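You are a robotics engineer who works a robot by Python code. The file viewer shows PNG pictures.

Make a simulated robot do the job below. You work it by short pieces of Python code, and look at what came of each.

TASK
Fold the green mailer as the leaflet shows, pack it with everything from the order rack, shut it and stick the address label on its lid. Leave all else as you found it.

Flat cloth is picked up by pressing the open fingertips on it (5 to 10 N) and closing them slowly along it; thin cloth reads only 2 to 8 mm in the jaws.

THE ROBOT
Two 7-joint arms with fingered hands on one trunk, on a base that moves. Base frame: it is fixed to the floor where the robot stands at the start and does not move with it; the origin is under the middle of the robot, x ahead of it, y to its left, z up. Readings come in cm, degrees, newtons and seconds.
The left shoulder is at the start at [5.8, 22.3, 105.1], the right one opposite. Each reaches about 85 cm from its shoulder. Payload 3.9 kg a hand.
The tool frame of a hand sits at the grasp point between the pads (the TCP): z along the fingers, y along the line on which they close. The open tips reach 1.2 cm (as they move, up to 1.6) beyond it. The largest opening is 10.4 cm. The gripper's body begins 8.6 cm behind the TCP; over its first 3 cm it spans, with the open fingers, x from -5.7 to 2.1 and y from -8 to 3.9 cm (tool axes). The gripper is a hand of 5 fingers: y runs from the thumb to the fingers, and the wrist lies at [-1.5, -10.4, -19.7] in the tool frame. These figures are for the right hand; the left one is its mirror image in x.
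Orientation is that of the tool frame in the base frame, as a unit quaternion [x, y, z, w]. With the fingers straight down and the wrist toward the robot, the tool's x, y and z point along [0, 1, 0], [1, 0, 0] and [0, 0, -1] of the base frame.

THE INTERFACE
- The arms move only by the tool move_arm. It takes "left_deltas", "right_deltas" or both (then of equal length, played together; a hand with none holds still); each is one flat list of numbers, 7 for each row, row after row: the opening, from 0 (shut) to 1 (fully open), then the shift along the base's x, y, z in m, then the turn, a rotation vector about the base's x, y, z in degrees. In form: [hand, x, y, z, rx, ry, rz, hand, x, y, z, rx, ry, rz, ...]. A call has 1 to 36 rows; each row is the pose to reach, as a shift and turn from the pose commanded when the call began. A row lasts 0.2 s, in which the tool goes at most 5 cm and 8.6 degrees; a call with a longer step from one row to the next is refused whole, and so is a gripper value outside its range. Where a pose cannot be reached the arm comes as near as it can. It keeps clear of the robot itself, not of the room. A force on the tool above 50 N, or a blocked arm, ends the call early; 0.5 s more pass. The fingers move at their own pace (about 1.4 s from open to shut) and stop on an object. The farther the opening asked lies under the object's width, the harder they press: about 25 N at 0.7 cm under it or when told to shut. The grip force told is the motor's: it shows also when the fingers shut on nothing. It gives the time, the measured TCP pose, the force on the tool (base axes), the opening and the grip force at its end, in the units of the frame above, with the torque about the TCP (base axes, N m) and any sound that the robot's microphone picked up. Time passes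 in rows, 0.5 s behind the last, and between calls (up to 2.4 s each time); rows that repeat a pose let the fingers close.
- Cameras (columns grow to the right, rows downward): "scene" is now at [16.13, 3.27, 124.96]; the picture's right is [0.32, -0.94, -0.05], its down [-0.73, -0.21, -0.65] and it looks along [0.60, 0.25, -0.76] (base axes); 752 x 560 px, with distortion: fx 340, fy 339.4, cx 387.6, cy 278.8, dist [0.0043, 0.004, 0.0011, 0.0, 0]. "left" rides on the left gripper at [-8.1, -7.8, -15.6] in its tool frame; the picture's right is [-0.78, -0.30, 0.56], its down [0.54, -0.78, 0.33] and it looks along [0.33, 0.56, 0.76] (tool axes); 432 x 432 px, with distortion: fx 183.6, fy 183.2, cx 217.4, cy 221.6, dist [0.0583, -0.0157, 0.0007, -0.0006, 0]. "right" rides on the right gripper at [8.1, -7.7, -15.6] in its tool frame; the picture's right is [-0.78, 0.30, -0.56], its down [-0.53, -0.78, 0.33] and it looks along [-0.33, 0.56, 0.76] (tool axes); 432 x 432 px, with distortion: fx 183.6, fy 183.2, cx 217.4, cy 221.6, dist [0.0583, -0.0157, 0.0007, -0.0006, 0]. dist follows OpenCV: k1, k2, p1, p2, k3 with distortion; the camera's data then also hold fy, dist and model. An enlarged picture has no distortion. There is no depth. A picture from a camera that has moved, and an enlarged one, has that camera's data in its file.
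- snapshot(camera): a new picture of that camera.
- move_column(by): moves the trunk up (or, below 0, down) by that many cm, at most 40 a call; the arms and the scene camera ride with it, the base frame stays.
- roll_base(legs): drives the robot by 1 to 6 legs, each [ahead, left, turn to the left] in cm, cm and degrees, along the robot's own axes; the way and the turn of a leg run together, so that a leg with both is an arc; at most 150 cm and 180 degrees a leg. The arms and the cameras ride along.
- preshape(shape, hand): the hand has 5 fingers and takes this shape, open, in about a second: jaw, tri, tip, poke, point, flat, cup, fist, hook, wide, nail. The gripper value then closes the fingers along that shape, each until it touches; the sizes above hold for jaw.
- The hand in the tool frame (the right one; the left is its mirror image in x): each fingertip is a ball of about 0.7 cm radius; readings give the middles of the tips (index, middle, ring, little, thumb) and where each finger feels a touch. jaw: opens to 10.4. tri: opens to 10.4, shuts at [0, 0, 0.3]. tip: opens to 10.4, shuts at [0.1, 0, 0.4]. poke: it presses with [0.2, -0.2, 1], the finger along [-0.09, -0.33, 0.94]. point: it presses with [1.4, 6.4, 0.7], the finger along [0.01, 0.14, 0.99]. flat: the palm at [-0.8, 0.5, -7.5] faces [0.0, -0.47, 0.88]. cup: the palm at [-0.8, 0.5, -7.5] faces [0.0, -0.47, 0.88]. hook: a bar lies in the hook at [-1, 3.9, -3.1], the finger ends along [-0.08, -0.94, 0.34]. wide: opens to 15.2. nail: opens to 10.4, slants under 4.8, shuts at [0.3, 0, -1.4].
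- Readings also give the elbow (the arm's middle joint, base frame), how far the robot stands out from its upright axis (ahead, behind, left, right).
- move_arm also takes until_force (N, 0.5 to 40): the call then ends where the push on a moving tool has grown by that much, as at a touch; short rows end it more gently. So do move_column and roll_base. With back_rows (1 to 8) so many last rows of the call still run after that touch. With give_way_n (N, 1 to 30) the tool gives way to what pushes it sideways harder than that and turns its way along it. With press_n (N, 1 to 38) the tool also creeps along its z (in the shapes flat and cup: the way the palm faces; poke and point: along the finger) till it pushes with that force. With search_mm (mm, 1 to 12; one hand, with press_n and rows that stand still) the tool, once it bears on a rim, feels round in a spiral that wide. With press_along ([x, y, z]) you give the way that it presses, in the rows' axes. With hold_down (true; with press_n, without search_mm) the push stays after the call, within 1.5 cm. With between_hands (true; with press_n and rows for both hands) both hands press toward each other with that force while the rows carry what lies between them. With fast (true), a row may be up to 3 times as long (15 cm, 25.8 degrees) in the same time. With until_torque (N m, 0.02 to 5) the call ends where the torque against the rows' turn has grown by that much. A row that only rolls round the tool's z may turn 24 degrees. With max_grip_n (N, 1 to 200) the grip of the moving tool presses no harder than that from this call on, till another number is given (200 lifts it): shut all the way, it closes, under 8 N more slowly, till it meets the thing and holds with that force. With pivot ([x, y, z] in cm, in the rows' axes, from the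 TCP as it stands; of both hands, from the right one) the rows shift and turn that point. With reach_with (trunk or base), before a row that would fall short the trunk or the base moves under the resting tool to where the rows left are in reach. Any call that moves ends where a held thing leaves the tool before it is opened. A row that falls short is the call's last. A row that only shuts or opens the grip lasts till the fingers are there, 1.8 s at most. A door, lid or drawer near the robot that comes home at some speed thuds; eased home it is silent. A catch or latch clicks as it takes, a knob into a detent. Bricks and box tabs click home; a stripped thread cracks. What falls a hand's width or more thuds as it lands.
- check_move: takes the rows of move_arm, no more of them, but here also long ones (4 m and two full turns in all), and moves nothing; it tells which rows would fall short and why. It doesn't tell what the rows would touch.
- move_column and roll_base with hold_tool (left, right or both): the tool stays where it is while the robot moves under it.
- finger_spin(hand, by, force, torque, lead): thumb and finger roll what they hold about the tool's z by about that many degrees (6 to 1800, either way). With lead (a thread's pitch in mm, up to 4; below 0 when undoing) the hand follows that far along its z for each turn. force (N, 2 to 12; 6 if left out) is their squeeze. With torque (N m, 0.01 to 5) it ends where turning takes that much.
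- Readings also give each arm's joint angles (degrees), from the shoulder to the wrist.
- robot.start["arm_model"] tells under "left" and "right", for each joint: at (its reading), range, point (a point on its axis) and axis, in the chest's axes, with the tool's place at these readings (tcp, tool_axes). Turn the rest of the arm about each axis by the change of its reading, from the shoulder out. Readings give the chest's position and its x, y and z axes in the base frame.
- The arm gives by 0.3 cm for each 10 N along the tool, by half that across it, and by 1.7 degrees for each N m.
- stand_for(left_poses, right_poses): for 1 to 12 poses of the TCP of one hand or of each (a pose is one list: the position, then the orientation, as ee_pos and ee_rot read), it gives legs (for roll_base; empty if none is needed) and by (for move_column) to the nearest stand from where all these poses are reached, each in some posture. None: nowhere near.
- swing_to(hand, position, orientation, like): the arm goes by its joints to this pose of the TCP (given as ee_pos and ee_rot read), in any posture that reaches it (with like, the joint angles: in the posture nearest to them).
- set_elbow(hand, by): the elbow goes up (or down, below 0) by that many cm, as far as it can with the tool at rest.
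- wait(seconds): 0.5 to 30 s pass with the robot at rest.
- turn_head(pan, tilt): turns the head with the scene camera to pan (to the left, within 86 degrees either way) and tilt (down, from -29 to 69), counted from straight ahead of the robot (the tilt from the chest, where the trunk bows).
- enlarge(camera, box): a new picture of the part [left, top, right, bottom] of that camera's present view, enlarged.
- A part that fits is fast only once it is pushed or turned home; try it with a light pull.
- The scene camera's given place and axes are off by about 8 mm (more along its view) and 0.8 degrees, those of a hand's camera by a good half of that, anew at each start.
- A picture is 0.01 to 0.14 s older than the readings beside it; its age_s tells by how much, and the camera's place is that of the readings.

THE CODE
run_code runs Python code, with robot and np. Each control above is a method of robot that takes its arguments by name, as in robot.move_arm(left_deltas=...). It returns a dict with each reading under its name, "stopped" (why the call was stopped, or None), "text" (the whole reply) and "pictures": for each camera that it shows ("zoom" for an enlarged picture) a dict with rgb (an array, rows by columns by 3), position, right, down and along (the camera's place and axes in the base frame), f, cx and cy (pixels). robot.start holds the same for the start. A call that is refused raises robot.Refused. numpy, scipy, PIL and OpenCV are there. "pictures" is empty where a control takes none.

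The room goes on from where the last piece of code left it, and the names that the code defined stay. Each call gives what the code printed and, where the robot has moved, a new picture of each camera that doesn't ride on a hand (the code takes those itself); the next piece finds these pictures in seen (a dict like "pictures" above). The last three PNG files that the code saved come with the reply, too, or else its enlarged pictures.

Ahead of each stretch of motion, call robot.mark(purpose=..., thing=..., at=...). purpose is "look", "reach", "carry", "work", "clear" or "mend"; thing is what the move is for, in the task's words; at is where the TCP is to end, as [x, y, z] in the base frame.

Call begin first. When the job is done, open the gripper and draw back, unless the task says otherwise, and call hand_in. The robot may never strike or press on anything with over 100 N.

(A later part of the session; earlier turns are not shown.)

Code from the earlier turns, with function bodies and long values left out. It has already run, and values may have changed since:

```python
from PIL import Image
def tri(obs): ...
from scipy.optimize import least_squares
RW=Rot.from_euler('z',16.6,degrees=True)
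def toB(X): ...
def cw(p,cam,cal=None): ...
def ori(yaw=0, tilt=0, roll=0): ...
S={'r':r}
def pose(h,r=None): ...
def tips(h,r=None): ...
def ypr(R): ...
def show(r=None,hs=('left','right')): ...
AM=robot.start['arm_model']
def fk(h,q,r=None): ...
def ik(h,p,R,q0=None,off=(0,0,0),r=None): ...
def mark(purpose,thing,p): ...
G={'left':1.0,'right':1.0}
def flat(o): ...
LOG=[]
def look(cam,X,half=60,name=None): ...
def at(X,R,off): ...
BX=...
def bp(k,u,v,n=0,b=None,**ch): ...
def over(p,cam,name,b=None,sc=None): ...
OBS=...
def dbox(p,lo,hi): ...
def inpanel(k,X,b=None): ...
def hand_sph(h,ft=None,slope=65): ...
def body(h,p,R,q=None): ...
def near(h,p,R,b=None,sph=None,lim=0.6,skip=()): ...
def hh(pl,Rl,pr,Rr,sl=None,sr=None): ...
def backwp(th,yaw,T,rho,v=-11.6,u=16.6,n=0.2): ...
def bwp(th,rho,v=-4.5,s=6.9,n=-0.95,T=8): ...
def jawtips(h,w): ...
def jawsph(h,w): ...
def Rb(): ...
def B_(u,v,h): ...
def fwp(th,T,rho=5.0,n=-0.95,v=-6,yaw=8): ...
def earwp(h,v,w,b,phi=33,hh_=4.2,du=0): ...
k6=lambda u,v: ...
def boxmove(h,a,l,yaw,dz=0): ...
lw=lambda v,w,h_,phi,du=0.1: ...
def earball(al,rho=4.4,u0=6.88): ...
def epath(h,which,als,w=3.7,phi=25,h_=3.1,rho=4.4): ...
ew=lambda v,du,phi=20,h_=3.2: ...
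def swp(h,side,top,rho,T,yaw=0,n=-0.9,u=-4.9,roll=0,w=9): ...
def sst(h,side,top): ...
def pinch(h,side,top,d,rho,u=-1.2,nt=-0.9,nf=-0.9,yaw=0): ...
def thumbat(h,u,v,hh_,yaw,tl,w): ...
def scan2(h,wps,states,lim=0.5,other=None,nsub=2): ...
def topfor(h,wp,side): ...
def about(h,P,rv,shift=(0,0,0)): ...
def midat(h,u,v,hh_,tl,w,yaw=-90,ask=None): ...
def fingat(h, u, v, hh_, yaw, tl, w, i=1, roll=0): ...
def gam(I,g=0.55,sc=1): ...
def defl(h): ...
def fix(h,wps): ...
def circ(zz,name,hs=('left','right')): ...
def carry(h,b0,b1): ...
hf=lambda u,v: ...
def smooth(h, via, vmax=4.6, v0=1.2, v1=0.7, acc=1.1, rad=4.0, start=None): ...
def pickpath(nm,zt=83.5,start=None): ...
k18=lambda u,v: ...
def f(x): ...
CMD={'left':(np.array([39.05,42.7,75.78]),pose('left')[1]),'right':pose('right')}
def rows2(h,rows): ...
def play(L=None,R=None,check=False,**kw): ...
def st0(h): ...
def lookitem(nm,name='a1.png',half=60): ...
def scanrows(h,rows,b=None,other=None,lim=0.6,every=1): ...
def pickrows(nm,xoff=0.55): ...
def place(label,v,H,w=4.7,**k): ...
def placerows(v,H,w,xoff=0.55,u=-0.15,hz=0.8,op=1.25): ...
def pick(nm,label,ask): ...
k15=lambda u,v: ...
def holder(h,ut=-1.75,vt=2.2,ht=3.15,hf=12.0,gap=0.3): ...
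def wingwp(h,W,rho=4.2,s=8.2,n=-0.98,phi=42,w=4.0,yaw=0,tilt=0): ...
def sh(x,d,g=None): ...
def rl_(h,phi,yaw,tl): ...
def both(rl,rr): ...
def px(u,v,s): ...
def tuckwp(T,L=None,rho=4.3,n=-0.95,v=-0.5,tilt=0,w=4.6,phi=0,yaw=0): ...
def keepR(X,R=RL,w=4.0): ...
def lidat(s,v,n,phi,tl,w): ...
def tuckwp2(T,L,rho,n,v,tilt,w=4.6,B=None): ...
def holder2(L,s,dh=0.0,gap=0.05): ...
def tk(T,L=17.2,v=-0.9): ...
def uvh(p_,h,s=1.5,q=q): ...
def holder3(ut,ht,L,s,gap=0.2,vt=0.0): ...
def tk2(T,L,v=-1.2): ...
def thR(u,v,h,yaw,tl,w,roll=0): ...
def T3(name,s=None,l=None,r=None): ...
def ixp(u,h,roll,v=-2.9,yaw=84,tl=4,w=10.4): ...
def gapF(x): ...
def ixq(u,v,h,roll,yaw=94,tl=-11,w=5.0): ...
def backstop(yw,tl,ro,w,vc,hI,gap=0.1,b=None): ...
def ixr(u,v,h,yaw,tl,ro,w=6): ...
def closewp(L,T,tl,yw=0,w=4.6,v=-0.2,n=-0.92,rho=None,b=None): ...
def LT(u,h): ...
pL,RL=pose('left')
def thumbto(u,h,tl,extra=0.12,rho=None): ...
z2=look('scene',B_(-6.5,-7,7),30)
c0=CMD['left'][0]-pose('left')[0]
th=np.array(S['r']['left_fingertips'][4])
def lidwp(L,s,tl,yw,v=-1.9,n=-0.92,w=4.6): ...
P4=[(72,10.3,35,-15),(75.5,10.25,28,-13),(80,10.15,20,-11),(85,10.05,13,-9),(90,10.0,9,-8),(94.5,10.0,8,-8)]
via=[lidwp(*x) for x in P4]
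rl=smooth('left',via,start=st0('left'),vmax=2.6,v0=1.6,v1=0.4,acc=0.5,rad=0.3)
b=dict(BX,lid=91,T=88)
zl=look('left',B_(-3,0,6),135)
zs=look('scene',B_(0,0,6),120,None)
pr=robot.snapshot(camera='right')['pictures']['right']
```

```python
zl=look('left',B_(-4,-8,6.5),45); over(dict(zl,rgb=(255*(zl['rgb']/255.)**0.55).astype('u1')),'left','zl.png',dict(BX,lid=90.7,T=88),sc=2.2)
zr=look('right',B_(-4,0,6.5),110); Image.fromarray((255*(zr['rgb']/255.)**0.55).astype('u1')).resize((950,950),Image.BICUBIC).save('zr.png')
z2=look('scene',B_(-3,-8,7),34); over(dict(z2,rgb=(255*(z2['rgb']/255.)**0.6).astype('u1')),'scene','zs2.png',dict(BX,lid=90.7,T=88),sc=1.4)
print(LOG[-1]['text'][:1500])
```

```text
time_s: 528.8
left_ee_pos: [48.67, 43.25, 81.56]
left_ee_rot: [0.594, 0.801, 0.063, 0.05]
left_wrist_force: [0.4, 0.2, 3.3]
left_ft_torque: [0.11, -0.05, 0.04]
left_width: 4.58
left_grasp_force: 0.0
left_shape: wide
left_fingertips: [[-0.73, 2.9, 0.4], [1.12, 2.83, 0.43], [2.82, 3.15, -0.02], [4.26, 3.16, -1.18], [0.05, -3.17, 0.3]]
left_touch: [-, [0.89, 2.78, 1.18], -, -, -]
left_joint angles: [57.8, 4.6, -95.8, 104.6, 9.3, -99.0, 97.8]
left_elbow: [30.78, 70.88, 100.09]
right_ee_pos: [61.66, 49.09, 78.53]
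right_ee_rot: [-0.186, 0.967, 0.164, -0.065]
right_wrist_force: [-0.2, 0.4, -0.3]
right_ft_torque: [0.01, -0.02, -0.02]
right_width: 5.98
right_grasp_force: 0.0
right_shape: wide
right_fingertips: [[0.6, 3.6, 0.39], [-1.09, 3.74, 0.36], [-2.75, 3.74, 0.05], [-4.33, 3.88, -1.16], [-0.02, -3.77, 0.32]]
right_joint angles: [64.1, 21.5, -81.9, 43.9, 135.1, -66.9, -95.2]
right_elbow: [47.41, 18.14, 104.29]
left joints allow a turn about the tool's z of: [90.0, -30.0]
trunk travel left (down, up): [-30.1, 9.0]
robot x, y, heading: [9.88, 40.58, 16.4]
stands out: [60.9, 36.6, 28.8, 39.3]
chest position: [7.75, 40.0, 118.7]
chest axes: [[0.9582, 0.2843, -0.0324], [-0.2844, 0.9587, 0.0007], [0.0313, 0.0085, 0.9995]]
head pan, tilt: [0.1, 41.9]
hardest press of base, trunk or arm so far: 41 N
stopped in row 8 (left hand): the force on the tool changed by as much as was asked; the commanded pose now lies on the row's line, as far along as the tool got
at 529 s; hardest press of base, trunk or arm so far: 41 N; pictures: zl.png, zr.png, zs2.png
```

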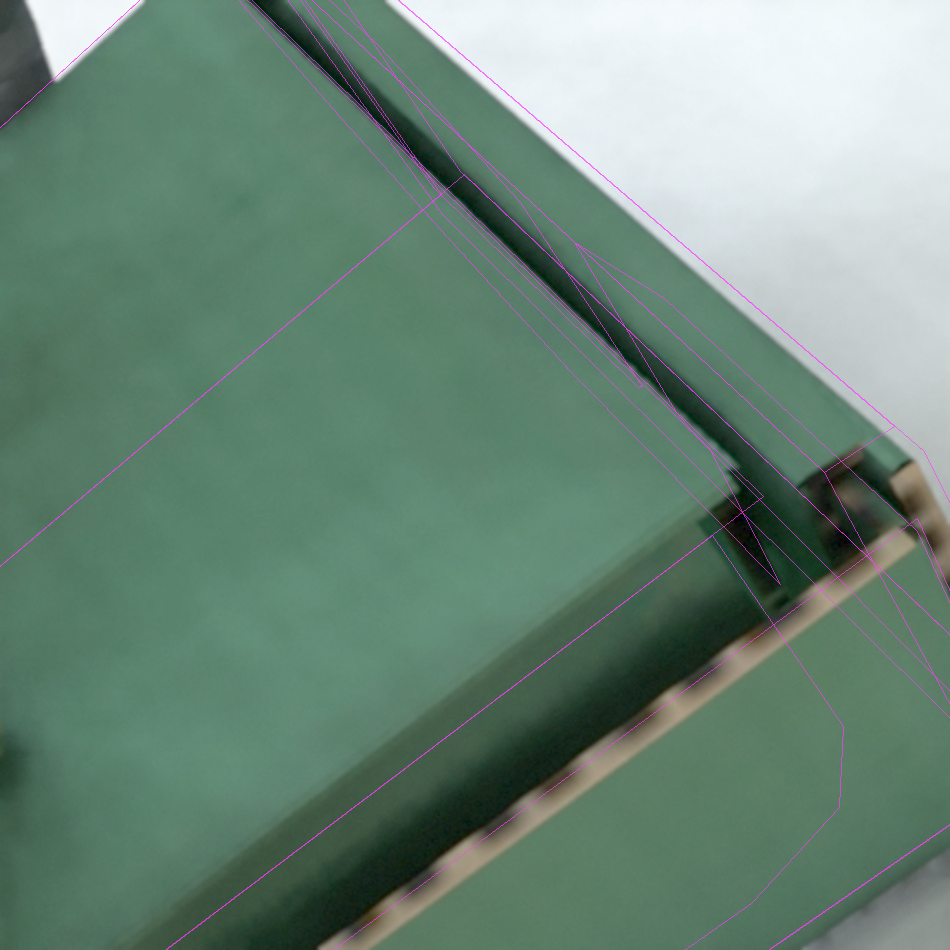

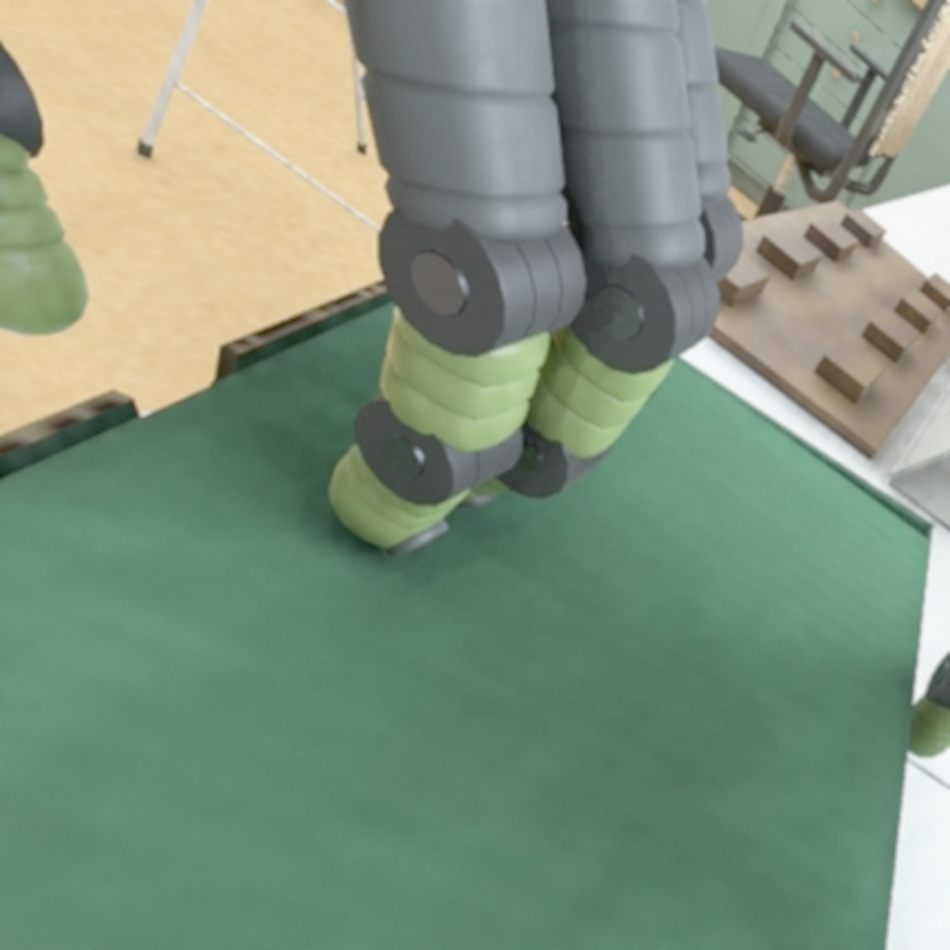

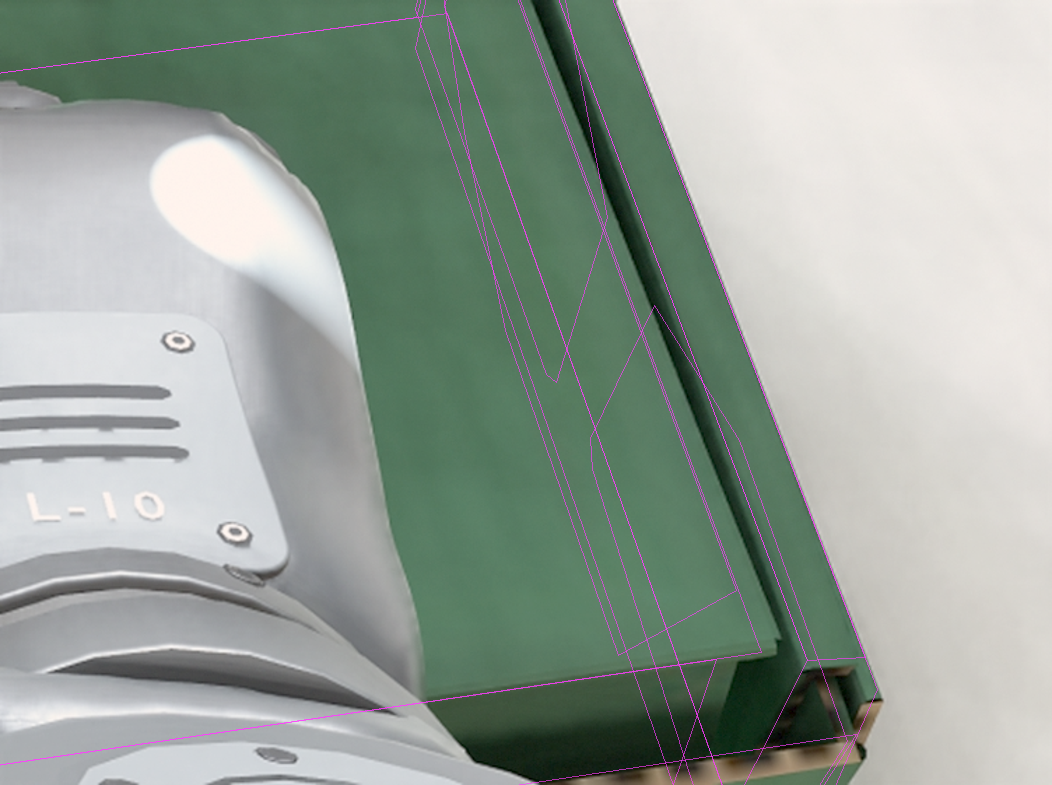

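```python
qs,ql=cw(z2,'scene'),cw(zl,'left')
def T2(name,s,l,ss=1.4,sl=2.2):
    X,res=tri([(qs,*px(*s,ss)),(ql,*px(*l,sl))]); print(name,inpanel('base',X).round(2),[x.tolist() for x in res])
T2('lid corner top',(780,638),(740,468)); T2('lid corner end',(776,654),(738,490)); T2('wall top inner',(805,668),(800,486)); T2('wall top outer',(850,665),(860,446)); T2('front wall corner',(858,738),(903,528)); T2('outer wall corner',(882,700),(912,462))
```

```text
lid corner top [-6.57 -9.68  7.49] [[-0.3, 0.5], [0.0, -0.5]]
lid corner end [-6.79 -9.53  7.56] [[-0.5, 0.8], [0.0, -0.8]]
wall top inner [-6.78 -9.99  7.05] [[-0.7, 1.1], [0.1, -1.1]]
wall top outer [ -6.76 -10.58   6.94] [[-0.2, 0.3], [0.0, -0.3]]
front wall corner [ -7.64 -10.34   6.91] [[-0.9, 1.8], [0.0, -1.7]]
outer wall corner [ -7.28 -10.74   7.06] [[-0.4, 0.6], [0.1, -0.6]]
at 529 s; hardest press of base, trunk or arm so far: 41 N; pictures: none, as the robot has not moved
```

```python
CMD['left']=(pose('left')[0]-np.array([0,0,0.1]),pose('left')[1])
mark('work','lid (press it home)',pose('left')[0]-np.array([0,0,0.4]))
r=play([st0('left')]*6,None,press_n=18,press_along=[0,0,-1]); print([inpanel('base',t).round(2) for t in tips('left')])
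zl=look('left',B_(-4,-8,6.5),45); over(dict(zl,rgb=(255*(zl['rgb']/255.)**0.55).astype('u1')),'left','zl.png',dict(BX,lid=90.7,T=88),sc=2.2)
z2=look('scene',B_(-3,-8,7),34); over(dict(z2,rgb=(255*(z2['rgb']/255.)**0.6).astype('u1')),'scene','zs2.png',dict(BX,lid=90.7,T=88),sc=1.4)
```

```text
t=530.5 stopped=None
 left: p [42.12 -3.07 80.91] ytr [ 0.13  8.83 -0.15] F [-1.32  0.81  6.7 ] w 4.54 g 0.0 q [57.1, 4.6, -96.1, 103.6, 9.0, -97.9, 97.6] el [32.69 28.69 99.88]
   left_mean force : [-1.4, 1.03, 10.9]
   left_touch : [None, [1.09, 2.9, 1.27], None, None, None]
   right_mean force : [-0.19, 0.04, -0.01]
   left joints allow a turn about the tool's z of : [100.0, -30.0]
   hardest press of base, trunk or arm so far : 41 N
[array([-3.28, -1.98,  7.29]), array([-2.99, -0.34,  7.18]), array([-2.75,  1.39,  7.71]), array([-2.72,  2.85,  8.85]), array([-9.27, -0.5 ,  6.43])]
at 531 s; hardest press of base, trunk or arm so far: 41 N; pictures: scene, zl.png, zs2.png
```

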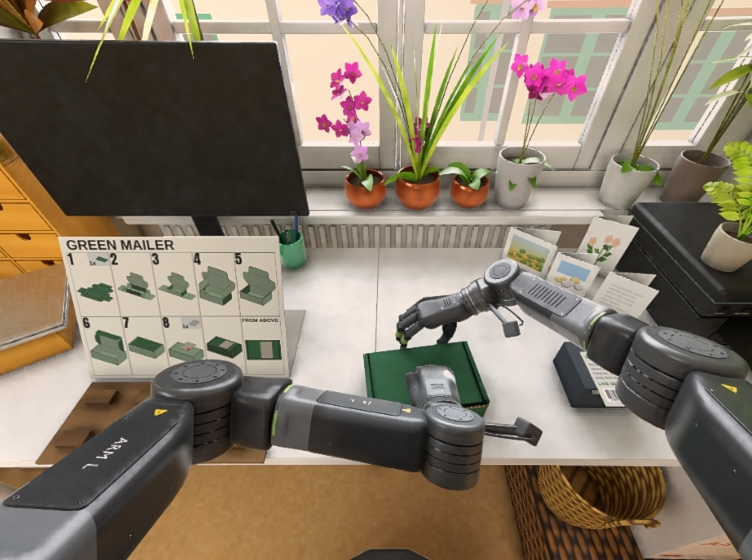

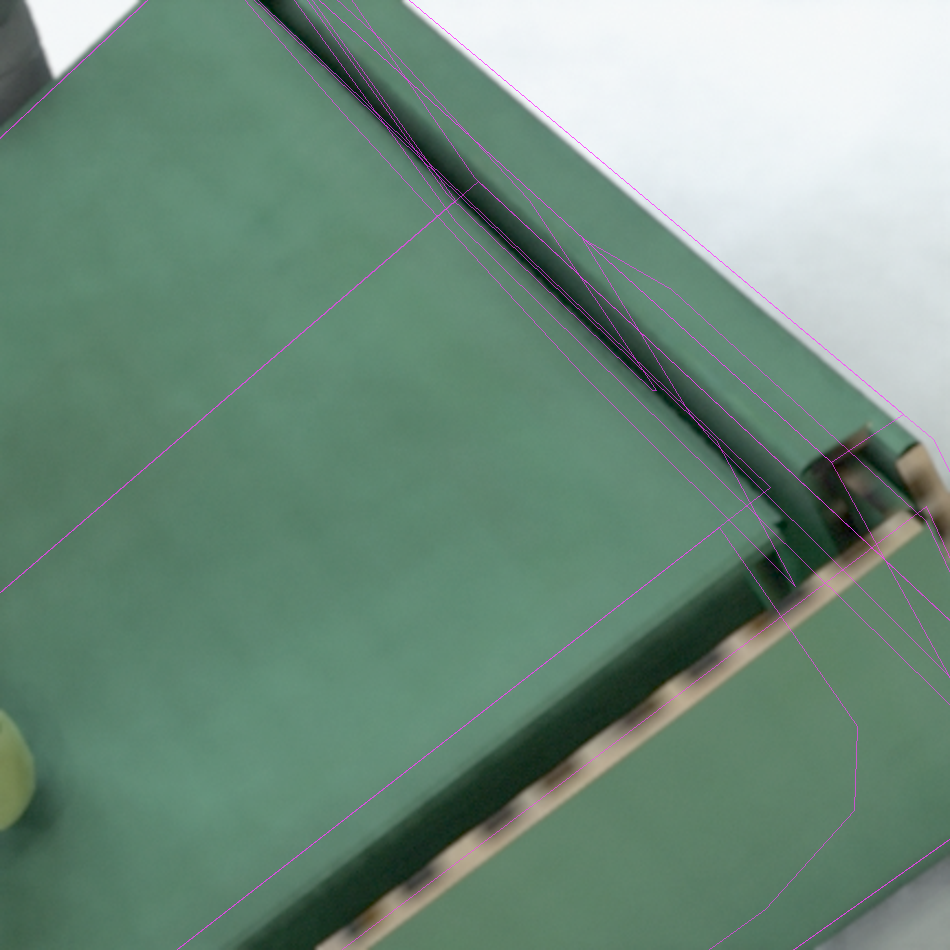

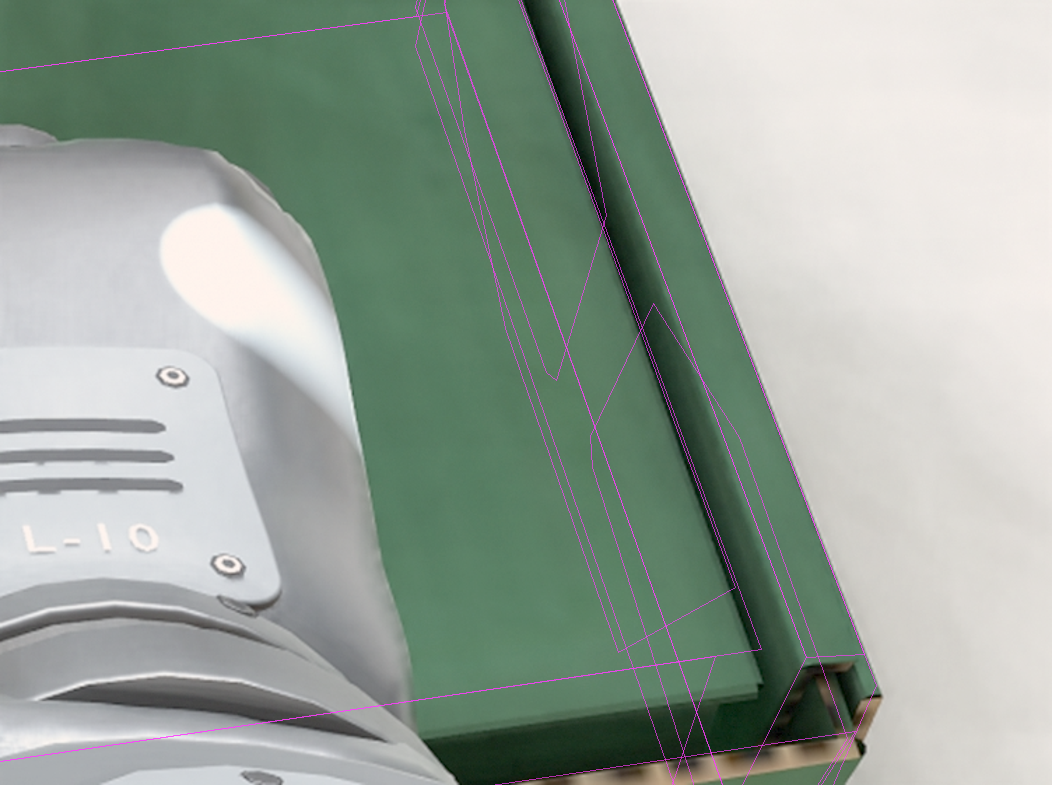

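```python
pL,RL=pose('left'); CMD['left']=(pL-np.array([0,0,0.25]),RL)
rl=[(pL+np.array([0,0,dz]),RL,G['left']) for dz in (0.3,1.2,2.4,3.2)]
mark('clear','lid',rl[-1][0])
r=play(rl,None)
zl=look('left',B_(-4,-8,6.5),45); over(dict(zl,rgb=(255*(zl['rgb']/255.)**0.55).astype('u1')),'left','zl.png',dict(BX,lid=90.7,T=88),sc=2.2)
z2=look('scene',B_(-3,-8,7),34); over(dict(z2,rgb=(255*(z2['rgb']/255.)**0.6).astype('u1')),'scene','zs2.png',dict(BX,lid=90.7,T=88),sc=1.4)
pr=robot.snapshot(camera='right')['pictures']['right']; over(pr,'right','r0.png',dict(BX,lid=90.7,T=88),sc=2)
```

```text
t=531.7 stopped=None
 left: p [41.93 -3.11 83.92] ytr [ 0.2   8.41 -0.18] F [-0.25 -0.13 -0.5 ] w 4.69 g 0.0 q [58.9, 4.3, -92.8, 107.1, 11.6, -101.8, 95.5] el [ 33.33  28.51 100.87]
   left joints allow a turn about the tool's z of : [90.0, -20.0]
   hardest press of base, trunk or arm so far : 41 N
  off left [-0.19 -0.04 -0.19]
at 532 s; hardest press of base, trunk or arm so far: 41 N; pictures: scene, zl.png, zs2.png, r0.png
```

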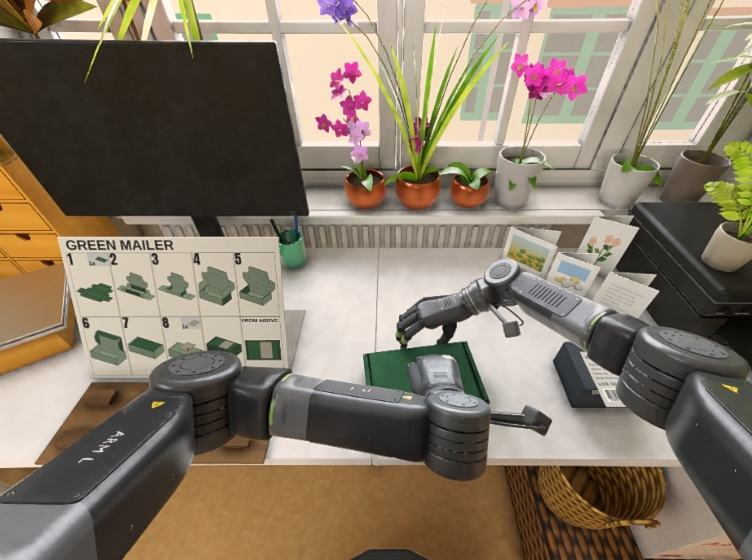

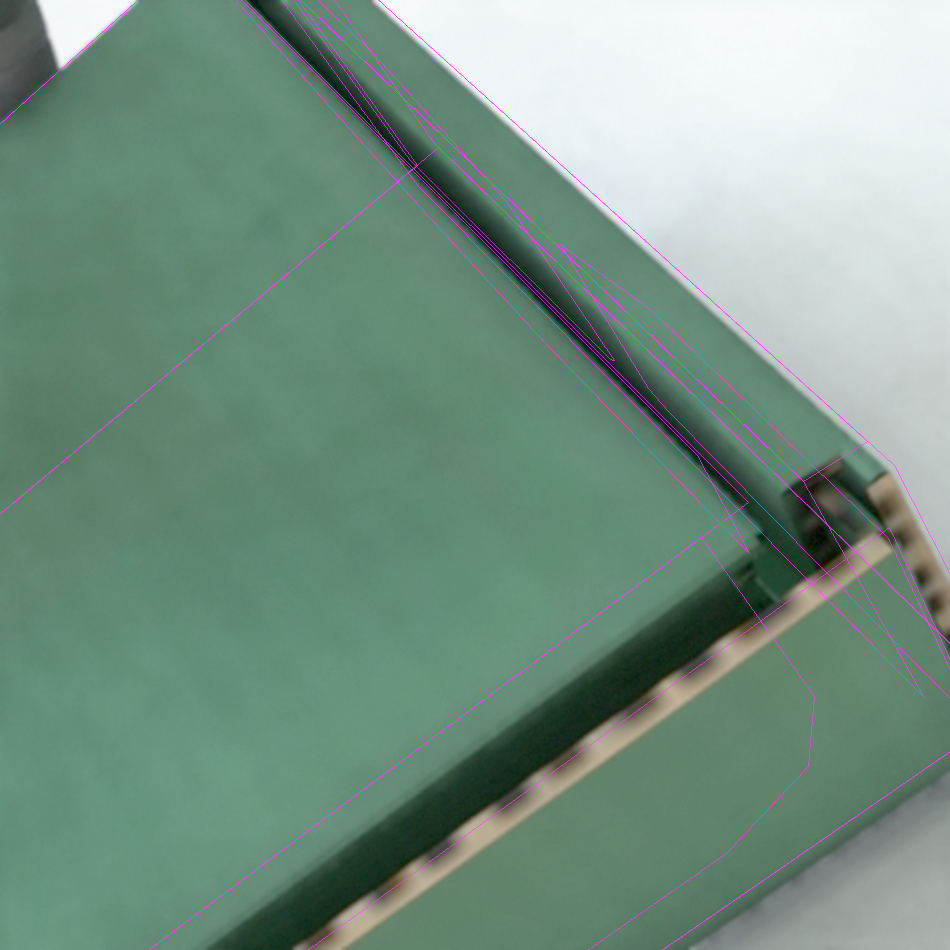

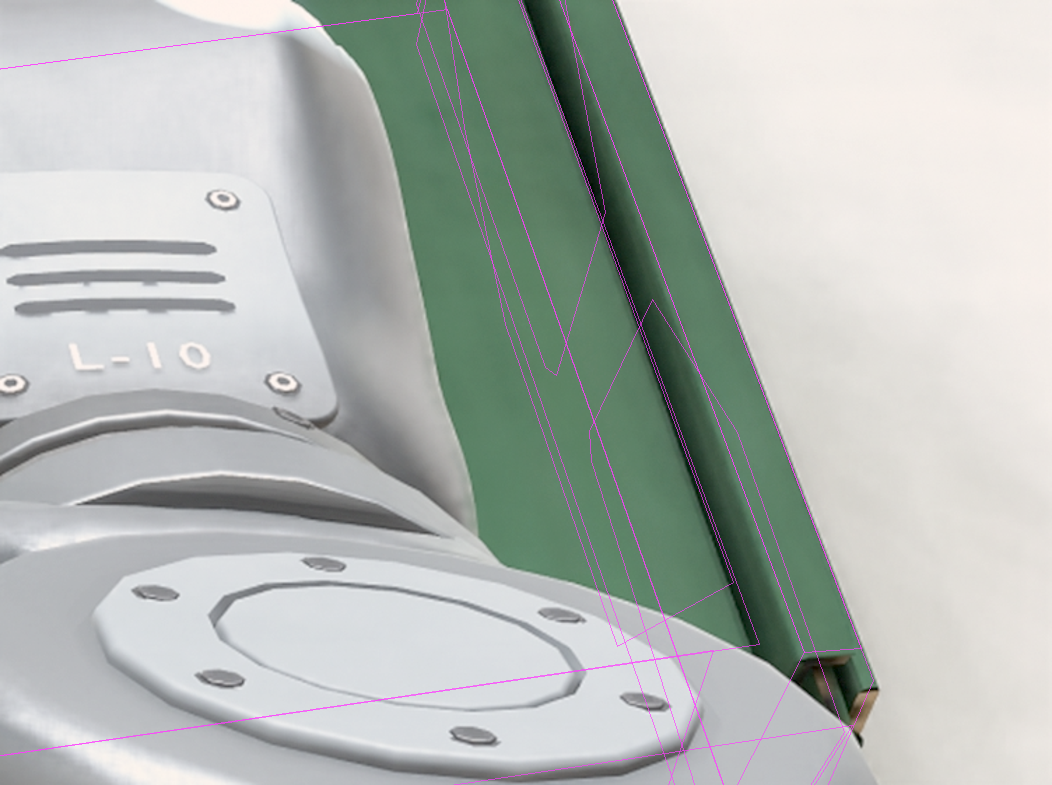

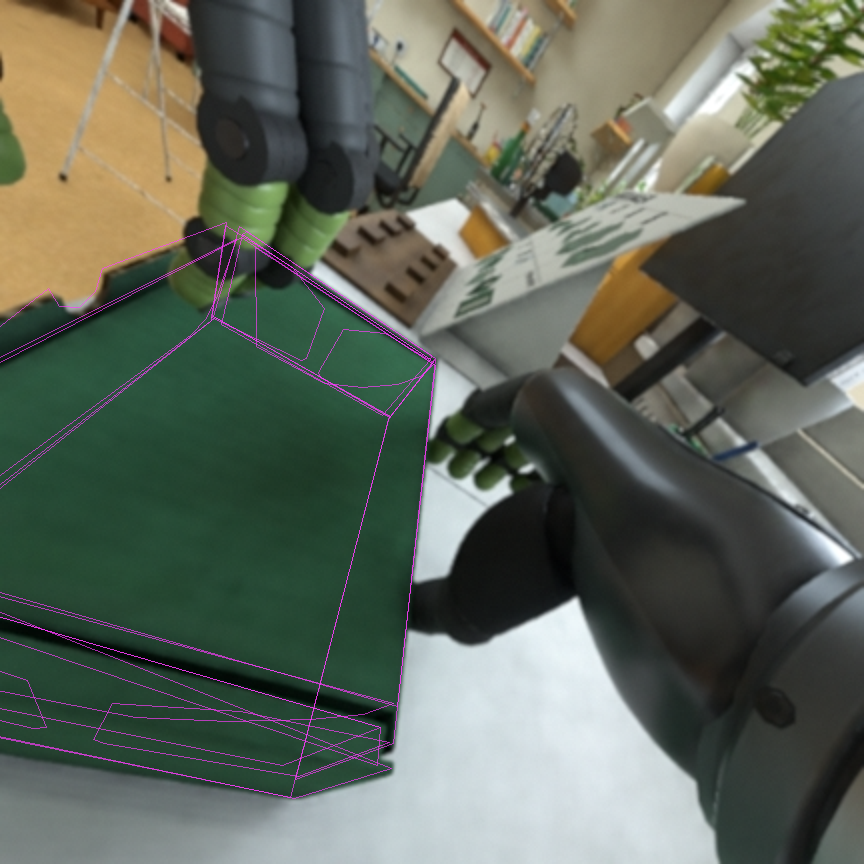

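```python
BX.update(lid=92.3,T=86,B=89.5,WR=89)
def many(h,p,R,off=0,n=14):
    rng=np.random.default_rng(0); lo,hi=np.array(AM[h]['range']).T; out=[]
    for k in range(n):
        q0=np.array([rng.uniform(0,90),rng.uniform(0,60),rng.uniform(-120,20),rng.uniform(50,120),rng.uniform(-150,150),rng.uniform(-90,90),rng.uniform(-150,150)])
        q,e,el=ik(h,p,R,q0,off=np.array([off,0,0.]))
        if e<0.1: out.append((q.round().astype(int).tolist(),el[3].round().astype(int).tolist(),int(np.minimum(q-lo,hi-q).min())))
    return sorted(out,key=lambda t:-t[2])
PG=(np.array([42.0,-37.2,80.6]),ori(0,77)); PP=(B_(-5.6,-2,9.3),Rb()*ori(0,77))
for off in (0,-8):
    for nme,(p,R) in (('grasp',PG),('place',PP)):
        print(off,nme,p.round(1)); [print('    ',x) for x in many('right',p,R,off)[:5]]
for nme,(p,R) in (('grasp',PG),('place',PP)):
    print(nme,robot.stand_for(right_poses=[[*toB(p),*(RW*R).as_quat()]]))
```

```text
0 grasp [ 42.  -37.2  80.6]
     ([-21, 22, 14, 80, 7, 53, 21], [-4, -29, 90], 44)
     ([-10, 1, 42, 80, -38, 60, 50], [1, -19, 86], 23)
     ([-10, 1, 43, 80, -39, 61, 50], [1, -19, 86], 23)
     ([-14, 6, 34, 80, 154, -56, -137], [-2, -22, 87], 10)
     ([41, 61, -121, 80, 101, 106, -16], [16, -45, 104], 9)
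0 place [42.9 -4.  83. ]
     ([24, 35, -92, 96, -95, -86, 122], [16, -34, 93], 29)
     ([-12, 19, -38, 96, -135, -51, 139], [0, -27, 88], 28)
     ([26, 35, -94, 96, -94, -87, 122], [17, -34, 93], 27)
     ([-22, -1, -14, 96, 2, 41, -9], [-6, -16, 88], 21)
     ([42, 31, -116, 96, 98, 102, -58], [24, -32, 96], 12)
-8 grasp [ 42.  -37.2  80.6]
     ([-8, 22, 10, 71, 4, 50, 21], [-5, -30, 88], 45)
     ([0, 5, 37, 71, -38, 56, 46], [-2, -21, 86], 28)
     ([1, 3, 40, 71, -42, 57, 48], [-1, -20, 86], 26)
     ([46, 55, -118, 71, 104, 97, -12], [11, -43, 103], 18)
     ([-3, 10, 29, 71, 153, -53, -140], [-3, -23, 86], 10)
-8 place [42.9 -4.  83. ]
     ([31, 31, -89, 87, -90, -80, 128], [12, -32, 93], 35)
     ([33, 31, -92, 87, -88, -82, 128], [13, -32, 94], 33)
     ([-1, 16, -37, 87, -133, -47, 142], [-2, -25, 87], 29)
     ([-9, -3, -11, 87, 0, 37, -6], [-7, -15, 86], 19)
     ([49, 28, -116, 87, 107, 97, -50], [19, -31, 98], 18)
grasp {'stopped': None, 'text': 'legs: []\nby: 0.0', 'legs': [], 'by': 0.0, 'pictures': {}}
place {'stopped': None, 'text': 'legs: []\nby: 0.0', 'legs': [], 'by': 0.0, 'pictures': {}}
at 532 s; hardest press of base, trunk or arm so far: 41 N; pictures: scene
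```

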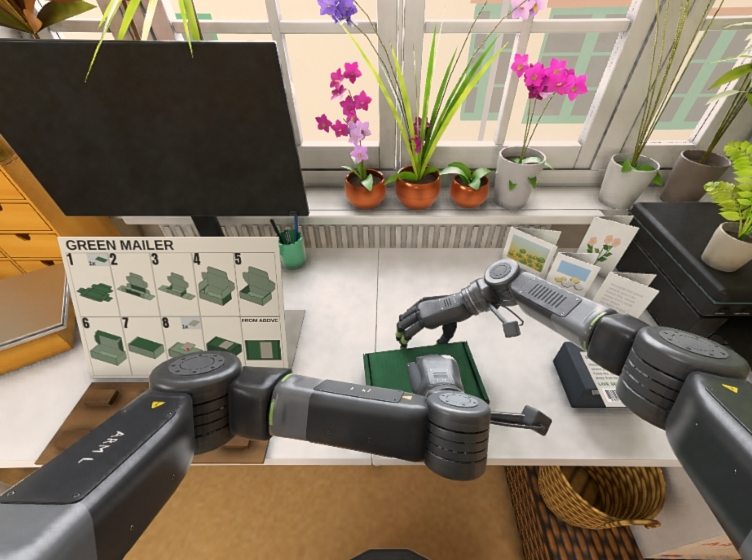

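```python
OBS['label']=((41.3,-41.3,80.4),(53.5,-33.0,81.1))
pR,RR=pose('right')
viaR=[(pR+Rb().apply([1.6,-1.5,3.0]),RR,5.5/15.2),(np.array([56,-14,88.]),ori(68,26),5/15.2),(np.array([43,-29,90.]),ori(28,47),4/15.2),(np.array([35,-36.5,85.]),ori(4,71),3.2/15.2),(np.array([37.6,-37.2,80.7]),ori(0,77),2.8/15.2)]
rr=smooth('right',viaR,start=st0('right'),vmax=4.6,v0=1.0,v1=0.8,rad=5); scanrows('right',rr,BX,None,1.0,1)
LW=thumbat('left',2.5,7.0,12.0,-55,22,2.5)
rl=smooth('left',[LW],start=st0('left'),vmax=3.0,v0=1.0,v1=0.8); scanrows('left',rl,BX,None,1.0,1); both(rl,rr)
print(robot.check_move(**flat({'right_deltas':rows2('right',rr)}))['text'][:900])
play(rl,rr,check=True)
```

```text
20 rows; worst (2.5, 'indextip', 'label', 19) (99,) q [ -22.    8.   31.   83.  162.  -58. -141.]
    0: indextip/B:0.4out thumb/B:0.4out index/B:0.5out thumbtip/B:0.5out index/lid:0.6out indextip/lid:0.6in thumb/lid:0.6out
9 rows; worst (17.0, 'palm', 'leaflet', 8) (99,) q [  75.   37. -102.  109.   13.  -31.   68.]
[(7.2, 'middle1', 'palm'), (7.2, 'middle1', 'index0'), (6.3, 'middle1', 'index1'), (6.0, 'middle1', 'index1'), (7.1, 'index1', 'index2'), (9.3, 'index1', 'index2'), (12.2, 'index1', 'index2'), (15.1, 'index1', 'index2'), (18.1, 'index1', 'index2'), (21.1, 'index1', 'index2'), (24.2, 'index1', 'index2'), (27.1, 'index1', 'index2'), (29.9, 'index1', 'index2'), (32.5, 'index1', 'index2'), (35.0, 'index1', 'indextip'), (37.1, 'index1', 'indextip'), (38.4, 'index2', 'indextip'), (39.8, 'index2', 'indextip'), (40.1, 'index2', 'index2'), (40.1, 'index2', 'index2')]
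every row is in reach
right fingertips at the last pose, as now bent (base frame): [[55.1, 10.1, 84.2], [55.6, 8.5, 84.3], [55.7, 6.8, 84.4], [55.0, 5.0, 84.8], [53.5, 9.0, 77.0]]
20 rows: every row is in reach
left
at 532 s; hardest press of base, trunk or arm so far: 41 N; pictures: scene
```

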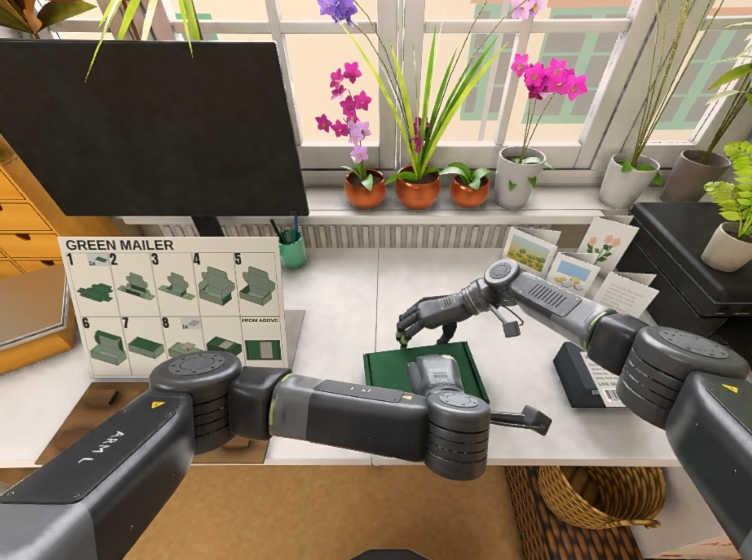

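```python
seq=rr[1::2]+[(PG[0],PG[1],0.1),(PG[0]+np.array([-3,0,3.]),PG[1],0),(np.array([39,-25,86.]),ori(3,77),0),(np.array([41,-12,86.]),ori(6,77),0),(PP[0],PP[1],0)]
t=robot.check_move(**flat({'right_deltas':rows2('right',seq)}))['text']; print(t[:1500])
# my own model along the path, with the wrist made to pass through straight
q=np.array(S['r']['right_joint angles'])
for i,(p,R,g) in enumerate(rr):
    q,e,el=ik('right',p,R,q); print(i,q.round().astype(int),round(e,1),el[3].round())
```

```text
right hand would fall short: row 15 (row 15: the arm would meet the robot's body; short by 2.3 cm and 1.0 degrees; another posture of the arm reaches the last pose; with reach_with the robot looks for a place from which the rows are in reach)
right fingertips at the last pose, as now bent (base frame): [[50.5, 43.5, 86.5], [51.2, 42.0, 86.6], [51.5, 40.4, 86.7], [51.2, 38.4, 87.1], [49.1, 42.2, 79.3]]
0 [ 65  21 -82  42 135 -68 -95] 0.0 [ 34. -27. 105.]
1 [ 67  22 -82  42 135 -70 -94] 0.0 [ 34. -27. 105.]
2 [ 67  27 -81  49 136 -67 -91] 0.0 [ 33. -30. 106.]
3 [ 66  35 -80  60 136 -59 -87] 0.0 [ 31. -34. 106.]
4 [ 64  44 -79  70 137 -51 -83] 0.0 [ 28. -38. 107.]
5 [ 62  52 -77  79 138 -44 -80] 0.0 [ 25. -42. 108.]
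6 [ 58  60 -75  87 141 -36 -81] 0.0 [ 21. -44. 109.]
7 [ 51  67 -70  95 147 -29 -86] 0.0 [ 17. -46. 109.]
8 [ 37  73 -60 101 159 -22 -98] 0.0 [ 13. -48. 110.]
9 [   5   73  -28  106  162  -19 -104] 0.0 [  8. -48. 108.]
10 [ -21   68   -2  110  162  -18 -107] 0.0 [  3. -47. 106.]
11 [ -33   60   11  113  162  -17 -110] 0.0 [ -2. -45. 104.]
12 [ -38   49   18  113  161  -20 -114] 0.0 [ -6. -42. 101.]
13 [ -39   38   22  112  161  -26 -120] 0.0 [ -9. -38.  98.]
14 [ -38   28   25  109  161  -32 -126] 0.0 [-11. -33.  95.]
15 [ -36   20   27  105  162  -39 -131] 0.0 [-12. -29.  93.]
16 [ -33   13   30  100  162  -45 -135] 0.0 [-11. -25.  91.]
17 [ -28   10   31   92  162  -52 -137] 0.0 [ -9. -24.  90.]
18 [ -24    9   31   86  162  -56 -140] 0.0 [ -7. -23.  89.]
19 [ -22    8   31   83  162  -58 -141] 0.0 [ -6. -23.  88.]
at 532 s; hardest press of base, trunk or arm so far: 41 N; pictures: scene
```

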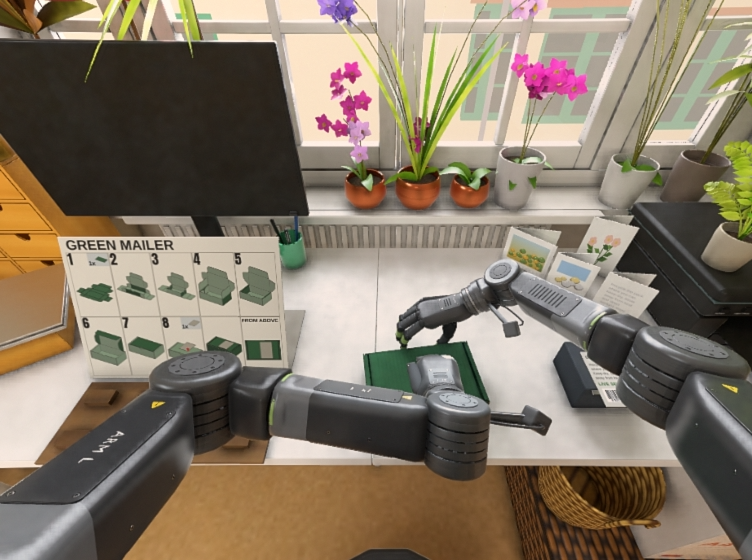

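```python
A0=(np.array([56.5,-11,88.5]),ori(76,25),4.5/15.2); A1=(np.array([34.5,-36.5,86.]),ori(0,73),3/15.2)
viaR=[(pR+Rb().apply([1.6,-1.2,3.0]),RR,5.5/15.2),(A0[0],A0[1],3/15.2)]
rr=smooth('right',viaR,start=st0('right'),vmax=4.2,v0=1.0,v1=1.6,rad=4)
qa=np.array(S['r']['right_joint angles'])
for p,R,g in rr: qa,e,_=ik('right',p,R,qa)
for like in ((0,45,-30,95,45,55,5),(10,50,-60,95,65,65,-5)):
    qb,e,el=ik('right',A1[0],A1[1],np.array(like,float)); print(qa.round(),qb.round(),round(e,1),el[3].round())
    for t in np.linspace(0,1,9):
        q=qa*(1-t)+qb*t; p,R,el=fk('right',q); best=(99,)
        for nme,c,r_ in body('right',p,R,q)+[(n,p+R.apply(c),r_) for n,c,r_ in jawsph('right',3)]:
            for o,(lo,hi) in OBS.items(): best=min(best,(round(float(dbox(c,lo,hi)-r_),1),nme,o))
        print('  ',round(t,2),p.round(),ypr(R).round(),best,near('right',p,R,BX,jawsph('right',3),4))
```

```text
[ 65.  49. -78.  77. 137. -48. -80.] [-47.  47.   0. 102.  52.  61. -10.] 0.0 [-10. -41. 102.]
   0.0 [ 57. -11.  88.] [76. 25.  0.] (13.1, 'thumbtip', 'table') 
   0.12 [ 57. -11.  83.] [61. 25.  2.] (7.3, 'thumbtip', 'table') thumbtip/OR:1.3out thumbtip/SR:1.4out thumbtip/B:1.9in thumbtip/BR:1.9out thumb/OR:2.0out thumb/SR:2.0out thumbtip/IR:2.1in indextip/lid:2.4out thumbtip/lid:2.4out thumbtip/WR:2.4out thumb/BR:2.5out indextip/B:2.6out thumb/B:2.6in indextip/WR:2.7in thumb/IR:2.7in indextip/SR:2.9out index/lid:3.0out thumb/WR:3.0out indextip/IR:3.0out index/B:3.1out thumb/lid:3.1out indextip/BR:3.1in middletip/B:3.2out middletip/lid:3.2out indextip/OR:3.2in index/WR:3.4in middletip/WR:3.4out middletip/OR:3.4in middletip/BR:3.5in index/SR:3.5out middletip/SR:3.5out index/IR:3.6out middletip/IR:3.6out middle/B:3.7out middle/lid:3.7out index/BR:3.7in index/OR:3.8in middle/WR:3.9out
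   0.25 [ 57. -13.  78.] [46. 27.  3.] (2.7, 'thumbtip', 'table') index/B:0.6out indextip/B:0.6out indextip/OR:0.6out indextip/BR:0.7out index/OR:0.7in index/BR:0.8out index/lid:1.2in index/WR:1.2out index/SR:1.2in index/IR:1.3in indextip/IR:1.3in indextip/WR:1.4out indextip/SR:1.4in indextip/lid:1.7in middletip/OR:2.0out middle/OR:2.1out middletip/B:2.2out thumbtip/OR:2.2out middle/B:2.3out middletip/BR:2.3out middle/BR:2.4out thumb/OR:2.6out middle/SR:2.6in thumbtip/BR:2.7out middletip/SR:2.7in thumbtip/table:2.7 middle/IR:2.9in middletip/IR:2.9in middle/lid:3.0in middle/WR:3.0out middletip/WR:3.0out thumbtip/B:3.1in thumb/BR:3.1out thumbtip/IR:3.1in thumb/table:3.1 middletip/lid:3.2in thumbtip/WR:3.4out thumb/IR:3.5in thumb/B:3.6in ring/OR:3.6out ringtip/OR:3.6out thumb/SR:3.7in thumbtip/base:3.8in thumb/WR:3.8out thumbtip/SR:3.8in ring/B:3.9out ringtip/B:3.9out ringtip/BR:3.9out ring/BR:4.0out
   0.38 [ 56. -16.  75.] [32. 30.  3.] (-0.5, 'thumbtip', 'table') thumbtip/table:-0.5 thumb/table:-0.1 middletip/table:1.6 indextip/table:1.7 ringtip/table:1.8 middle/table:2.2 index/table:2.3 ring/table:2.4 index/OR:2.5out indextip/OR:2.8out index/SR:2.8out littletip/table:2.9 index/BR:3.0out index/B:3.1out indextip/BR:3.3out indextip/B:3.4out index/IR:3.5in little/table:3.5 indextip/base:3.6in index/WR:3.8out indextip/IR:3.8in index/base:3.9in
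   0.5 [ 54. -21.  74.] [18. 35.  3.] (-0.9, 'thumb2', 'table') thumb/table:-0.9 thumbtip/table:-0.7 middletip/table:0.3 indextip/table:0.4 ringtip/table:0.6 middle/table:0.9 index/table:1.1 ring/table:1.2 littletip/table:1.6 little/table:2.1 cuff/table:3.9
   0.62 [ 50. -26.  74.] [ 7. 43.  3.] (-1.7, 'palm', 'dispenser') thumb/table:-0.9 thumbtip/table:-0.7 middletip/table:1.0 indextip/table:1.1 ringtip/table:1.2 middle/table:1.6 index/table:1.7 ring/table:1.9 littletip/table:2.1 little/table:2.6 cuff/table:3.0
   0.75 [ 46. -31.  76.] [-1. 52.  4.] (-0.8, 'little1', 'label') thumbtip/table:0.3 thumb/table:0.4 middletip/table:3.6 indextip/table:3.7 cuff/table:3.7 ringtip/table:3.9
   0.88 [ 41. -35.  81.] [-5. 62.  3.] (0.5, 'middletip', 'label') 
   1.0 [ 35. -36.  86.] [-0. 73.  0.] (6.9, 'thumbtip', 'label') 
[ 65.  49. -78.  77. 137. -48. -80.] [-10.  77. -64. 102.  82.  93. -24.] 0.0 [  5. -48. 109.]
   0.0 [ 57. -11.  88.] [76. 25.  0.] (13.1, 'thumbtip', 'table') 
   0.12 [ 57. -15.  82.] [59. 22. -0.] (6.5, 'thumbtip', 'table') indextip/OR:2.2out indextip/SR:2.3out indextip/B:2.5out indextip/BR:2.6out index/OR:2.6out index/SR:2.7out index/B:2.8out indextip/IR:2.9in indextip/lid:3.0out index/BR:3.0out indextip/WR:3.0out index/lid:3.2out index/IR:3.2in index/WR:3.3out middletip/OR:3.5out middle/OR:3.7out middletip/B:3.8out middletip/SR:3.8out middletip/BR:3.9out middle/B:4.0out middle/SR:4.0out
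   0.25 [ 57. -20.  77.] [44. 21. -3.] (1.3, 'thumbtip', 'table') thumbtip/table:1.3 thumb/table:1.8 indextip/table:2.8 middletip/table:2.9 ringtip/table:3.3 index/table:3.4 middle/table:3.4 ring/table:3.9
   0.38 [ 55. -25.  73.] [33. 24. -8.] (-0.8, 'thumb2', 'table') thumb/table:-0.8 thumbtip/table:-0.7 indextip/table:-0.3 middletip/table:-0.1 index/table:0.3 middle/table:0.5 ringtip/table:0.5 ring/table:1.1 littletip/table:1.9 little/table:2.4
   0.5 [ 52. -29.  72.] [ 24.  30. -12.] (-2.5, 'cuff', 'label') thumb/table:-1.0 indextip/table:-0.7 middletip/table:-0.7 thumbtip/table:-0.7 index/table:-0.5 middle/table:-0.2 ringtip/table:-0.1 ring/table:0.4 littletip/table:1.2 little/table:1.8 cuff/table:3.8
   0.62 [ 49. -33.  74.] [ 18.  38. -14.] (-1.7, 'palm', 'label') thumb/table:-0.9 thumbtip/table:-0.7 indextip/table:0.3 middletip/table:0.6 index/table:0.9 middle/table:1.3 ringtip/table:1.3 ring/table:1.9 littletip/table:2.6 little/table:3.1 cuff/table:3.4
   0.75 [ 45. -35.  76.] [ 14.  49. -15.] (-0.9, 'index1', 'label') thumbtip/table:0.4 thumb/table:0.5 indextip/table:3.6 middletip/table:3.9
   0.88 [ 40. -36.  81.] [ 10.  61. -12.] (0.6, 'indextip', 'label') 
   1.0 [ 35. -37.  86.] [ 0. 73.  0.] (6.9, 'thumbtip', 'label')
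at 532 s; hardest press of base, trunk or arm so far: 41 N; pictures: none, as the robot has not moved
```

```python
def mk(tl1,tl2,yw1=70,yw2=30):
    via=[(pR+Rb().apply([1.6,-1.5,3.0]),RR,5.5/15.2),(np.array([55,-13,88.]),ori(yw1,tl1),5/15.2),(np.array([44,-24,89.]),ori(yw2,tl2),4/15.2),(np.array([36,-34,87.]),ori(6,58),3.2/15.2),(np.array([37.4,-37.2,80.7]),ori(0,77),2.8/15.2)]
    return smooth('right',via,start=st0('right'),vmax=4.6,v0=1.0,v1=0.8,rad=5)
tail=[(PG[0],PG[1],0.1),(PG[0]+np.array([-3,0,3.]),PG[1],0),(np.array([39,-25,86.]),ori(3,77),0),(np.array([41,-12,86.]),ori(6,77),0),(PP[0],PP[1],0)]
for a_ in ((20,35),(18,28),(15,22),(12,16),(10,10)):
    rows=mk(*a_); q=np.array(S['r']['right_joint angles']); tr=[]
    for p,R,g in rows: q,e,_=ik('right',p,R,q); tr.append((int(q[4]),int(q[5])))
    t=robot.check_move(**flat({'right_deltas':rows2('right',rows+tail)}))['text'].split('right fingertips')[0]
    print(a_,len(rows),q.round(),tr[6:18:2],'\n    ',t[:330])
```

```text
(20, 35) 21 [ -20.    4.   37.   84.  154.  -60. -136.] [(131, -32), (137, -14), (150, -2), (144, -3), (142, -17), (146, -34)] 
     right hand would fall short: row 26 (row 26: the arm would meet the robot's body; short by 2.3 cm and 1.0 degrees; another posture of the arm reaches the last pose; with reach_with the robot looks for a place from which the rows are in reach)

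(18, 28) 22 [  40.   62. -127.   84.  100.  113.  -17.] [(127, -34), (123, -16), (129, 2), (107, 20), (92, 45), (91, 75)] 
     every row is in reach

(15, 22) 22 [  28.   65. -109.   84.  -87. -106.  162.] [(122, -33), (108, -17), (48, -9), (-60, -18), (-84, -45), (-88, -72)] 
     every row is in reach

(12, 16) 23 [  40.   62. -127.   84.  -80. -113.  163.] [(118, -36), (101, -23), (63, -17), (-13, -13), (-75, -30), (-87, -58)] 
     every row is in reach

(10, 10) 24 [  40.   62. -127.   84.  -80. -113.  163.] [(116, -38), (98, -27), (69, -25), (29, -17), (-51, -18), (-85, -40)] 
     every row is in reach
at 532 s; hardest press of base, trunk or arm so far: 41 N; pictures: scene
```

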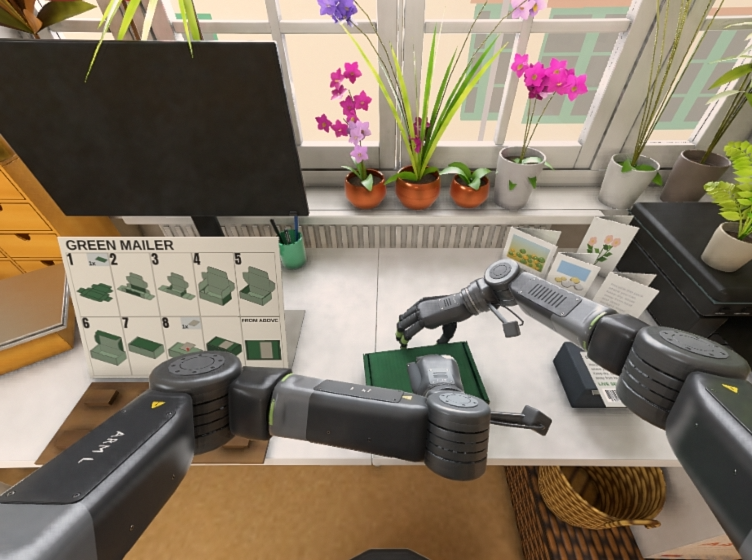

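```python
rr=mk(18,27.5); scanrows('right',rr,BX,None,0.9,1); print(min(hh(a[0],a[1],b[0],b[1],jawsph('left',a[2]*15.2),jawsph('right',b[2]*15.2)) for a,b in zip(rl+[rl[-1]]*20,rr)))
print(robot.check_move(**flat({'right_deltas':rows2('right',rr+tail)}))['text'][:60])
mark('reach','address label',rr[-1][0])
r=play(rl,rr)
z2=look('scene',np.array([45,-37,80.6]),55); Image.fromarray(z2['rgb']).resize((1128,842),Image.BICUBIC).save('zs2.png')
pr=robot.snapshot(camera='right')['pictures']['right']; Image.fromarray(pr['rgb']).resize((864,864),Image.BICUBIC).save('r0.png')
zs=look('scene',B_(0,0,6),100,None); over(dict(zs,rgb=(255*(zs['rgb']/255.)**0.7).astype('u1')),'scene','zs.png',sc=1.5)
```

```text
22 rows; worst (2.6, 'middletip', 'label', 21) (99,) q [  40.   62. -127.   84.  100.  113.  -17.]
    0: indextip/B:0.3out index/B:0.4out thumb/B:0.4out thumbtip/B:0.5out index/lid:0.6out indextip/lid:0.6in thumb/lid:0.6out
(5.5, 'middle1', 'index1')
every row is in reach
right fingertips at the last pose, as 
t=537.0 stopped=None
 left: p [50.51  4.79 86.64] ytr [-47.12  21.42  -0.16] F [-0.84 -0.38 -0.1 ] w 2.54 g 0.0 q [74.0, 37.0, -101.6, 109.3, 14.1, -31.2, 66.8] el [ 31.63  45.98 110.06]
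 right: p [ 37.33 -37.13  80.98] ytr [ 0.09 76.65 -0.13] F [ 0.26 -0.18 -0.1 ] w 2.91 g 0.1 q [34.6, 63.9, -118.5, 83.7, 96.4, 109.6, -17.8] el [ 13.91 -45.37 104.84]
   left joints allow a turn about the tool's z of : [310.0, -140.0]
   right joints allow a turn about the tool's z of : [150.0, -140.0]
   hardest press of base, trunk or arm so far : 41 N
  off left [-0.29  0.   -0.08]
  off right [-0.07  0.07  0.28]
at 537 s; hardest press of base, trunk or arm so far: 41 N; pictures: scene, zs2.png, r0.png, zs.png
```

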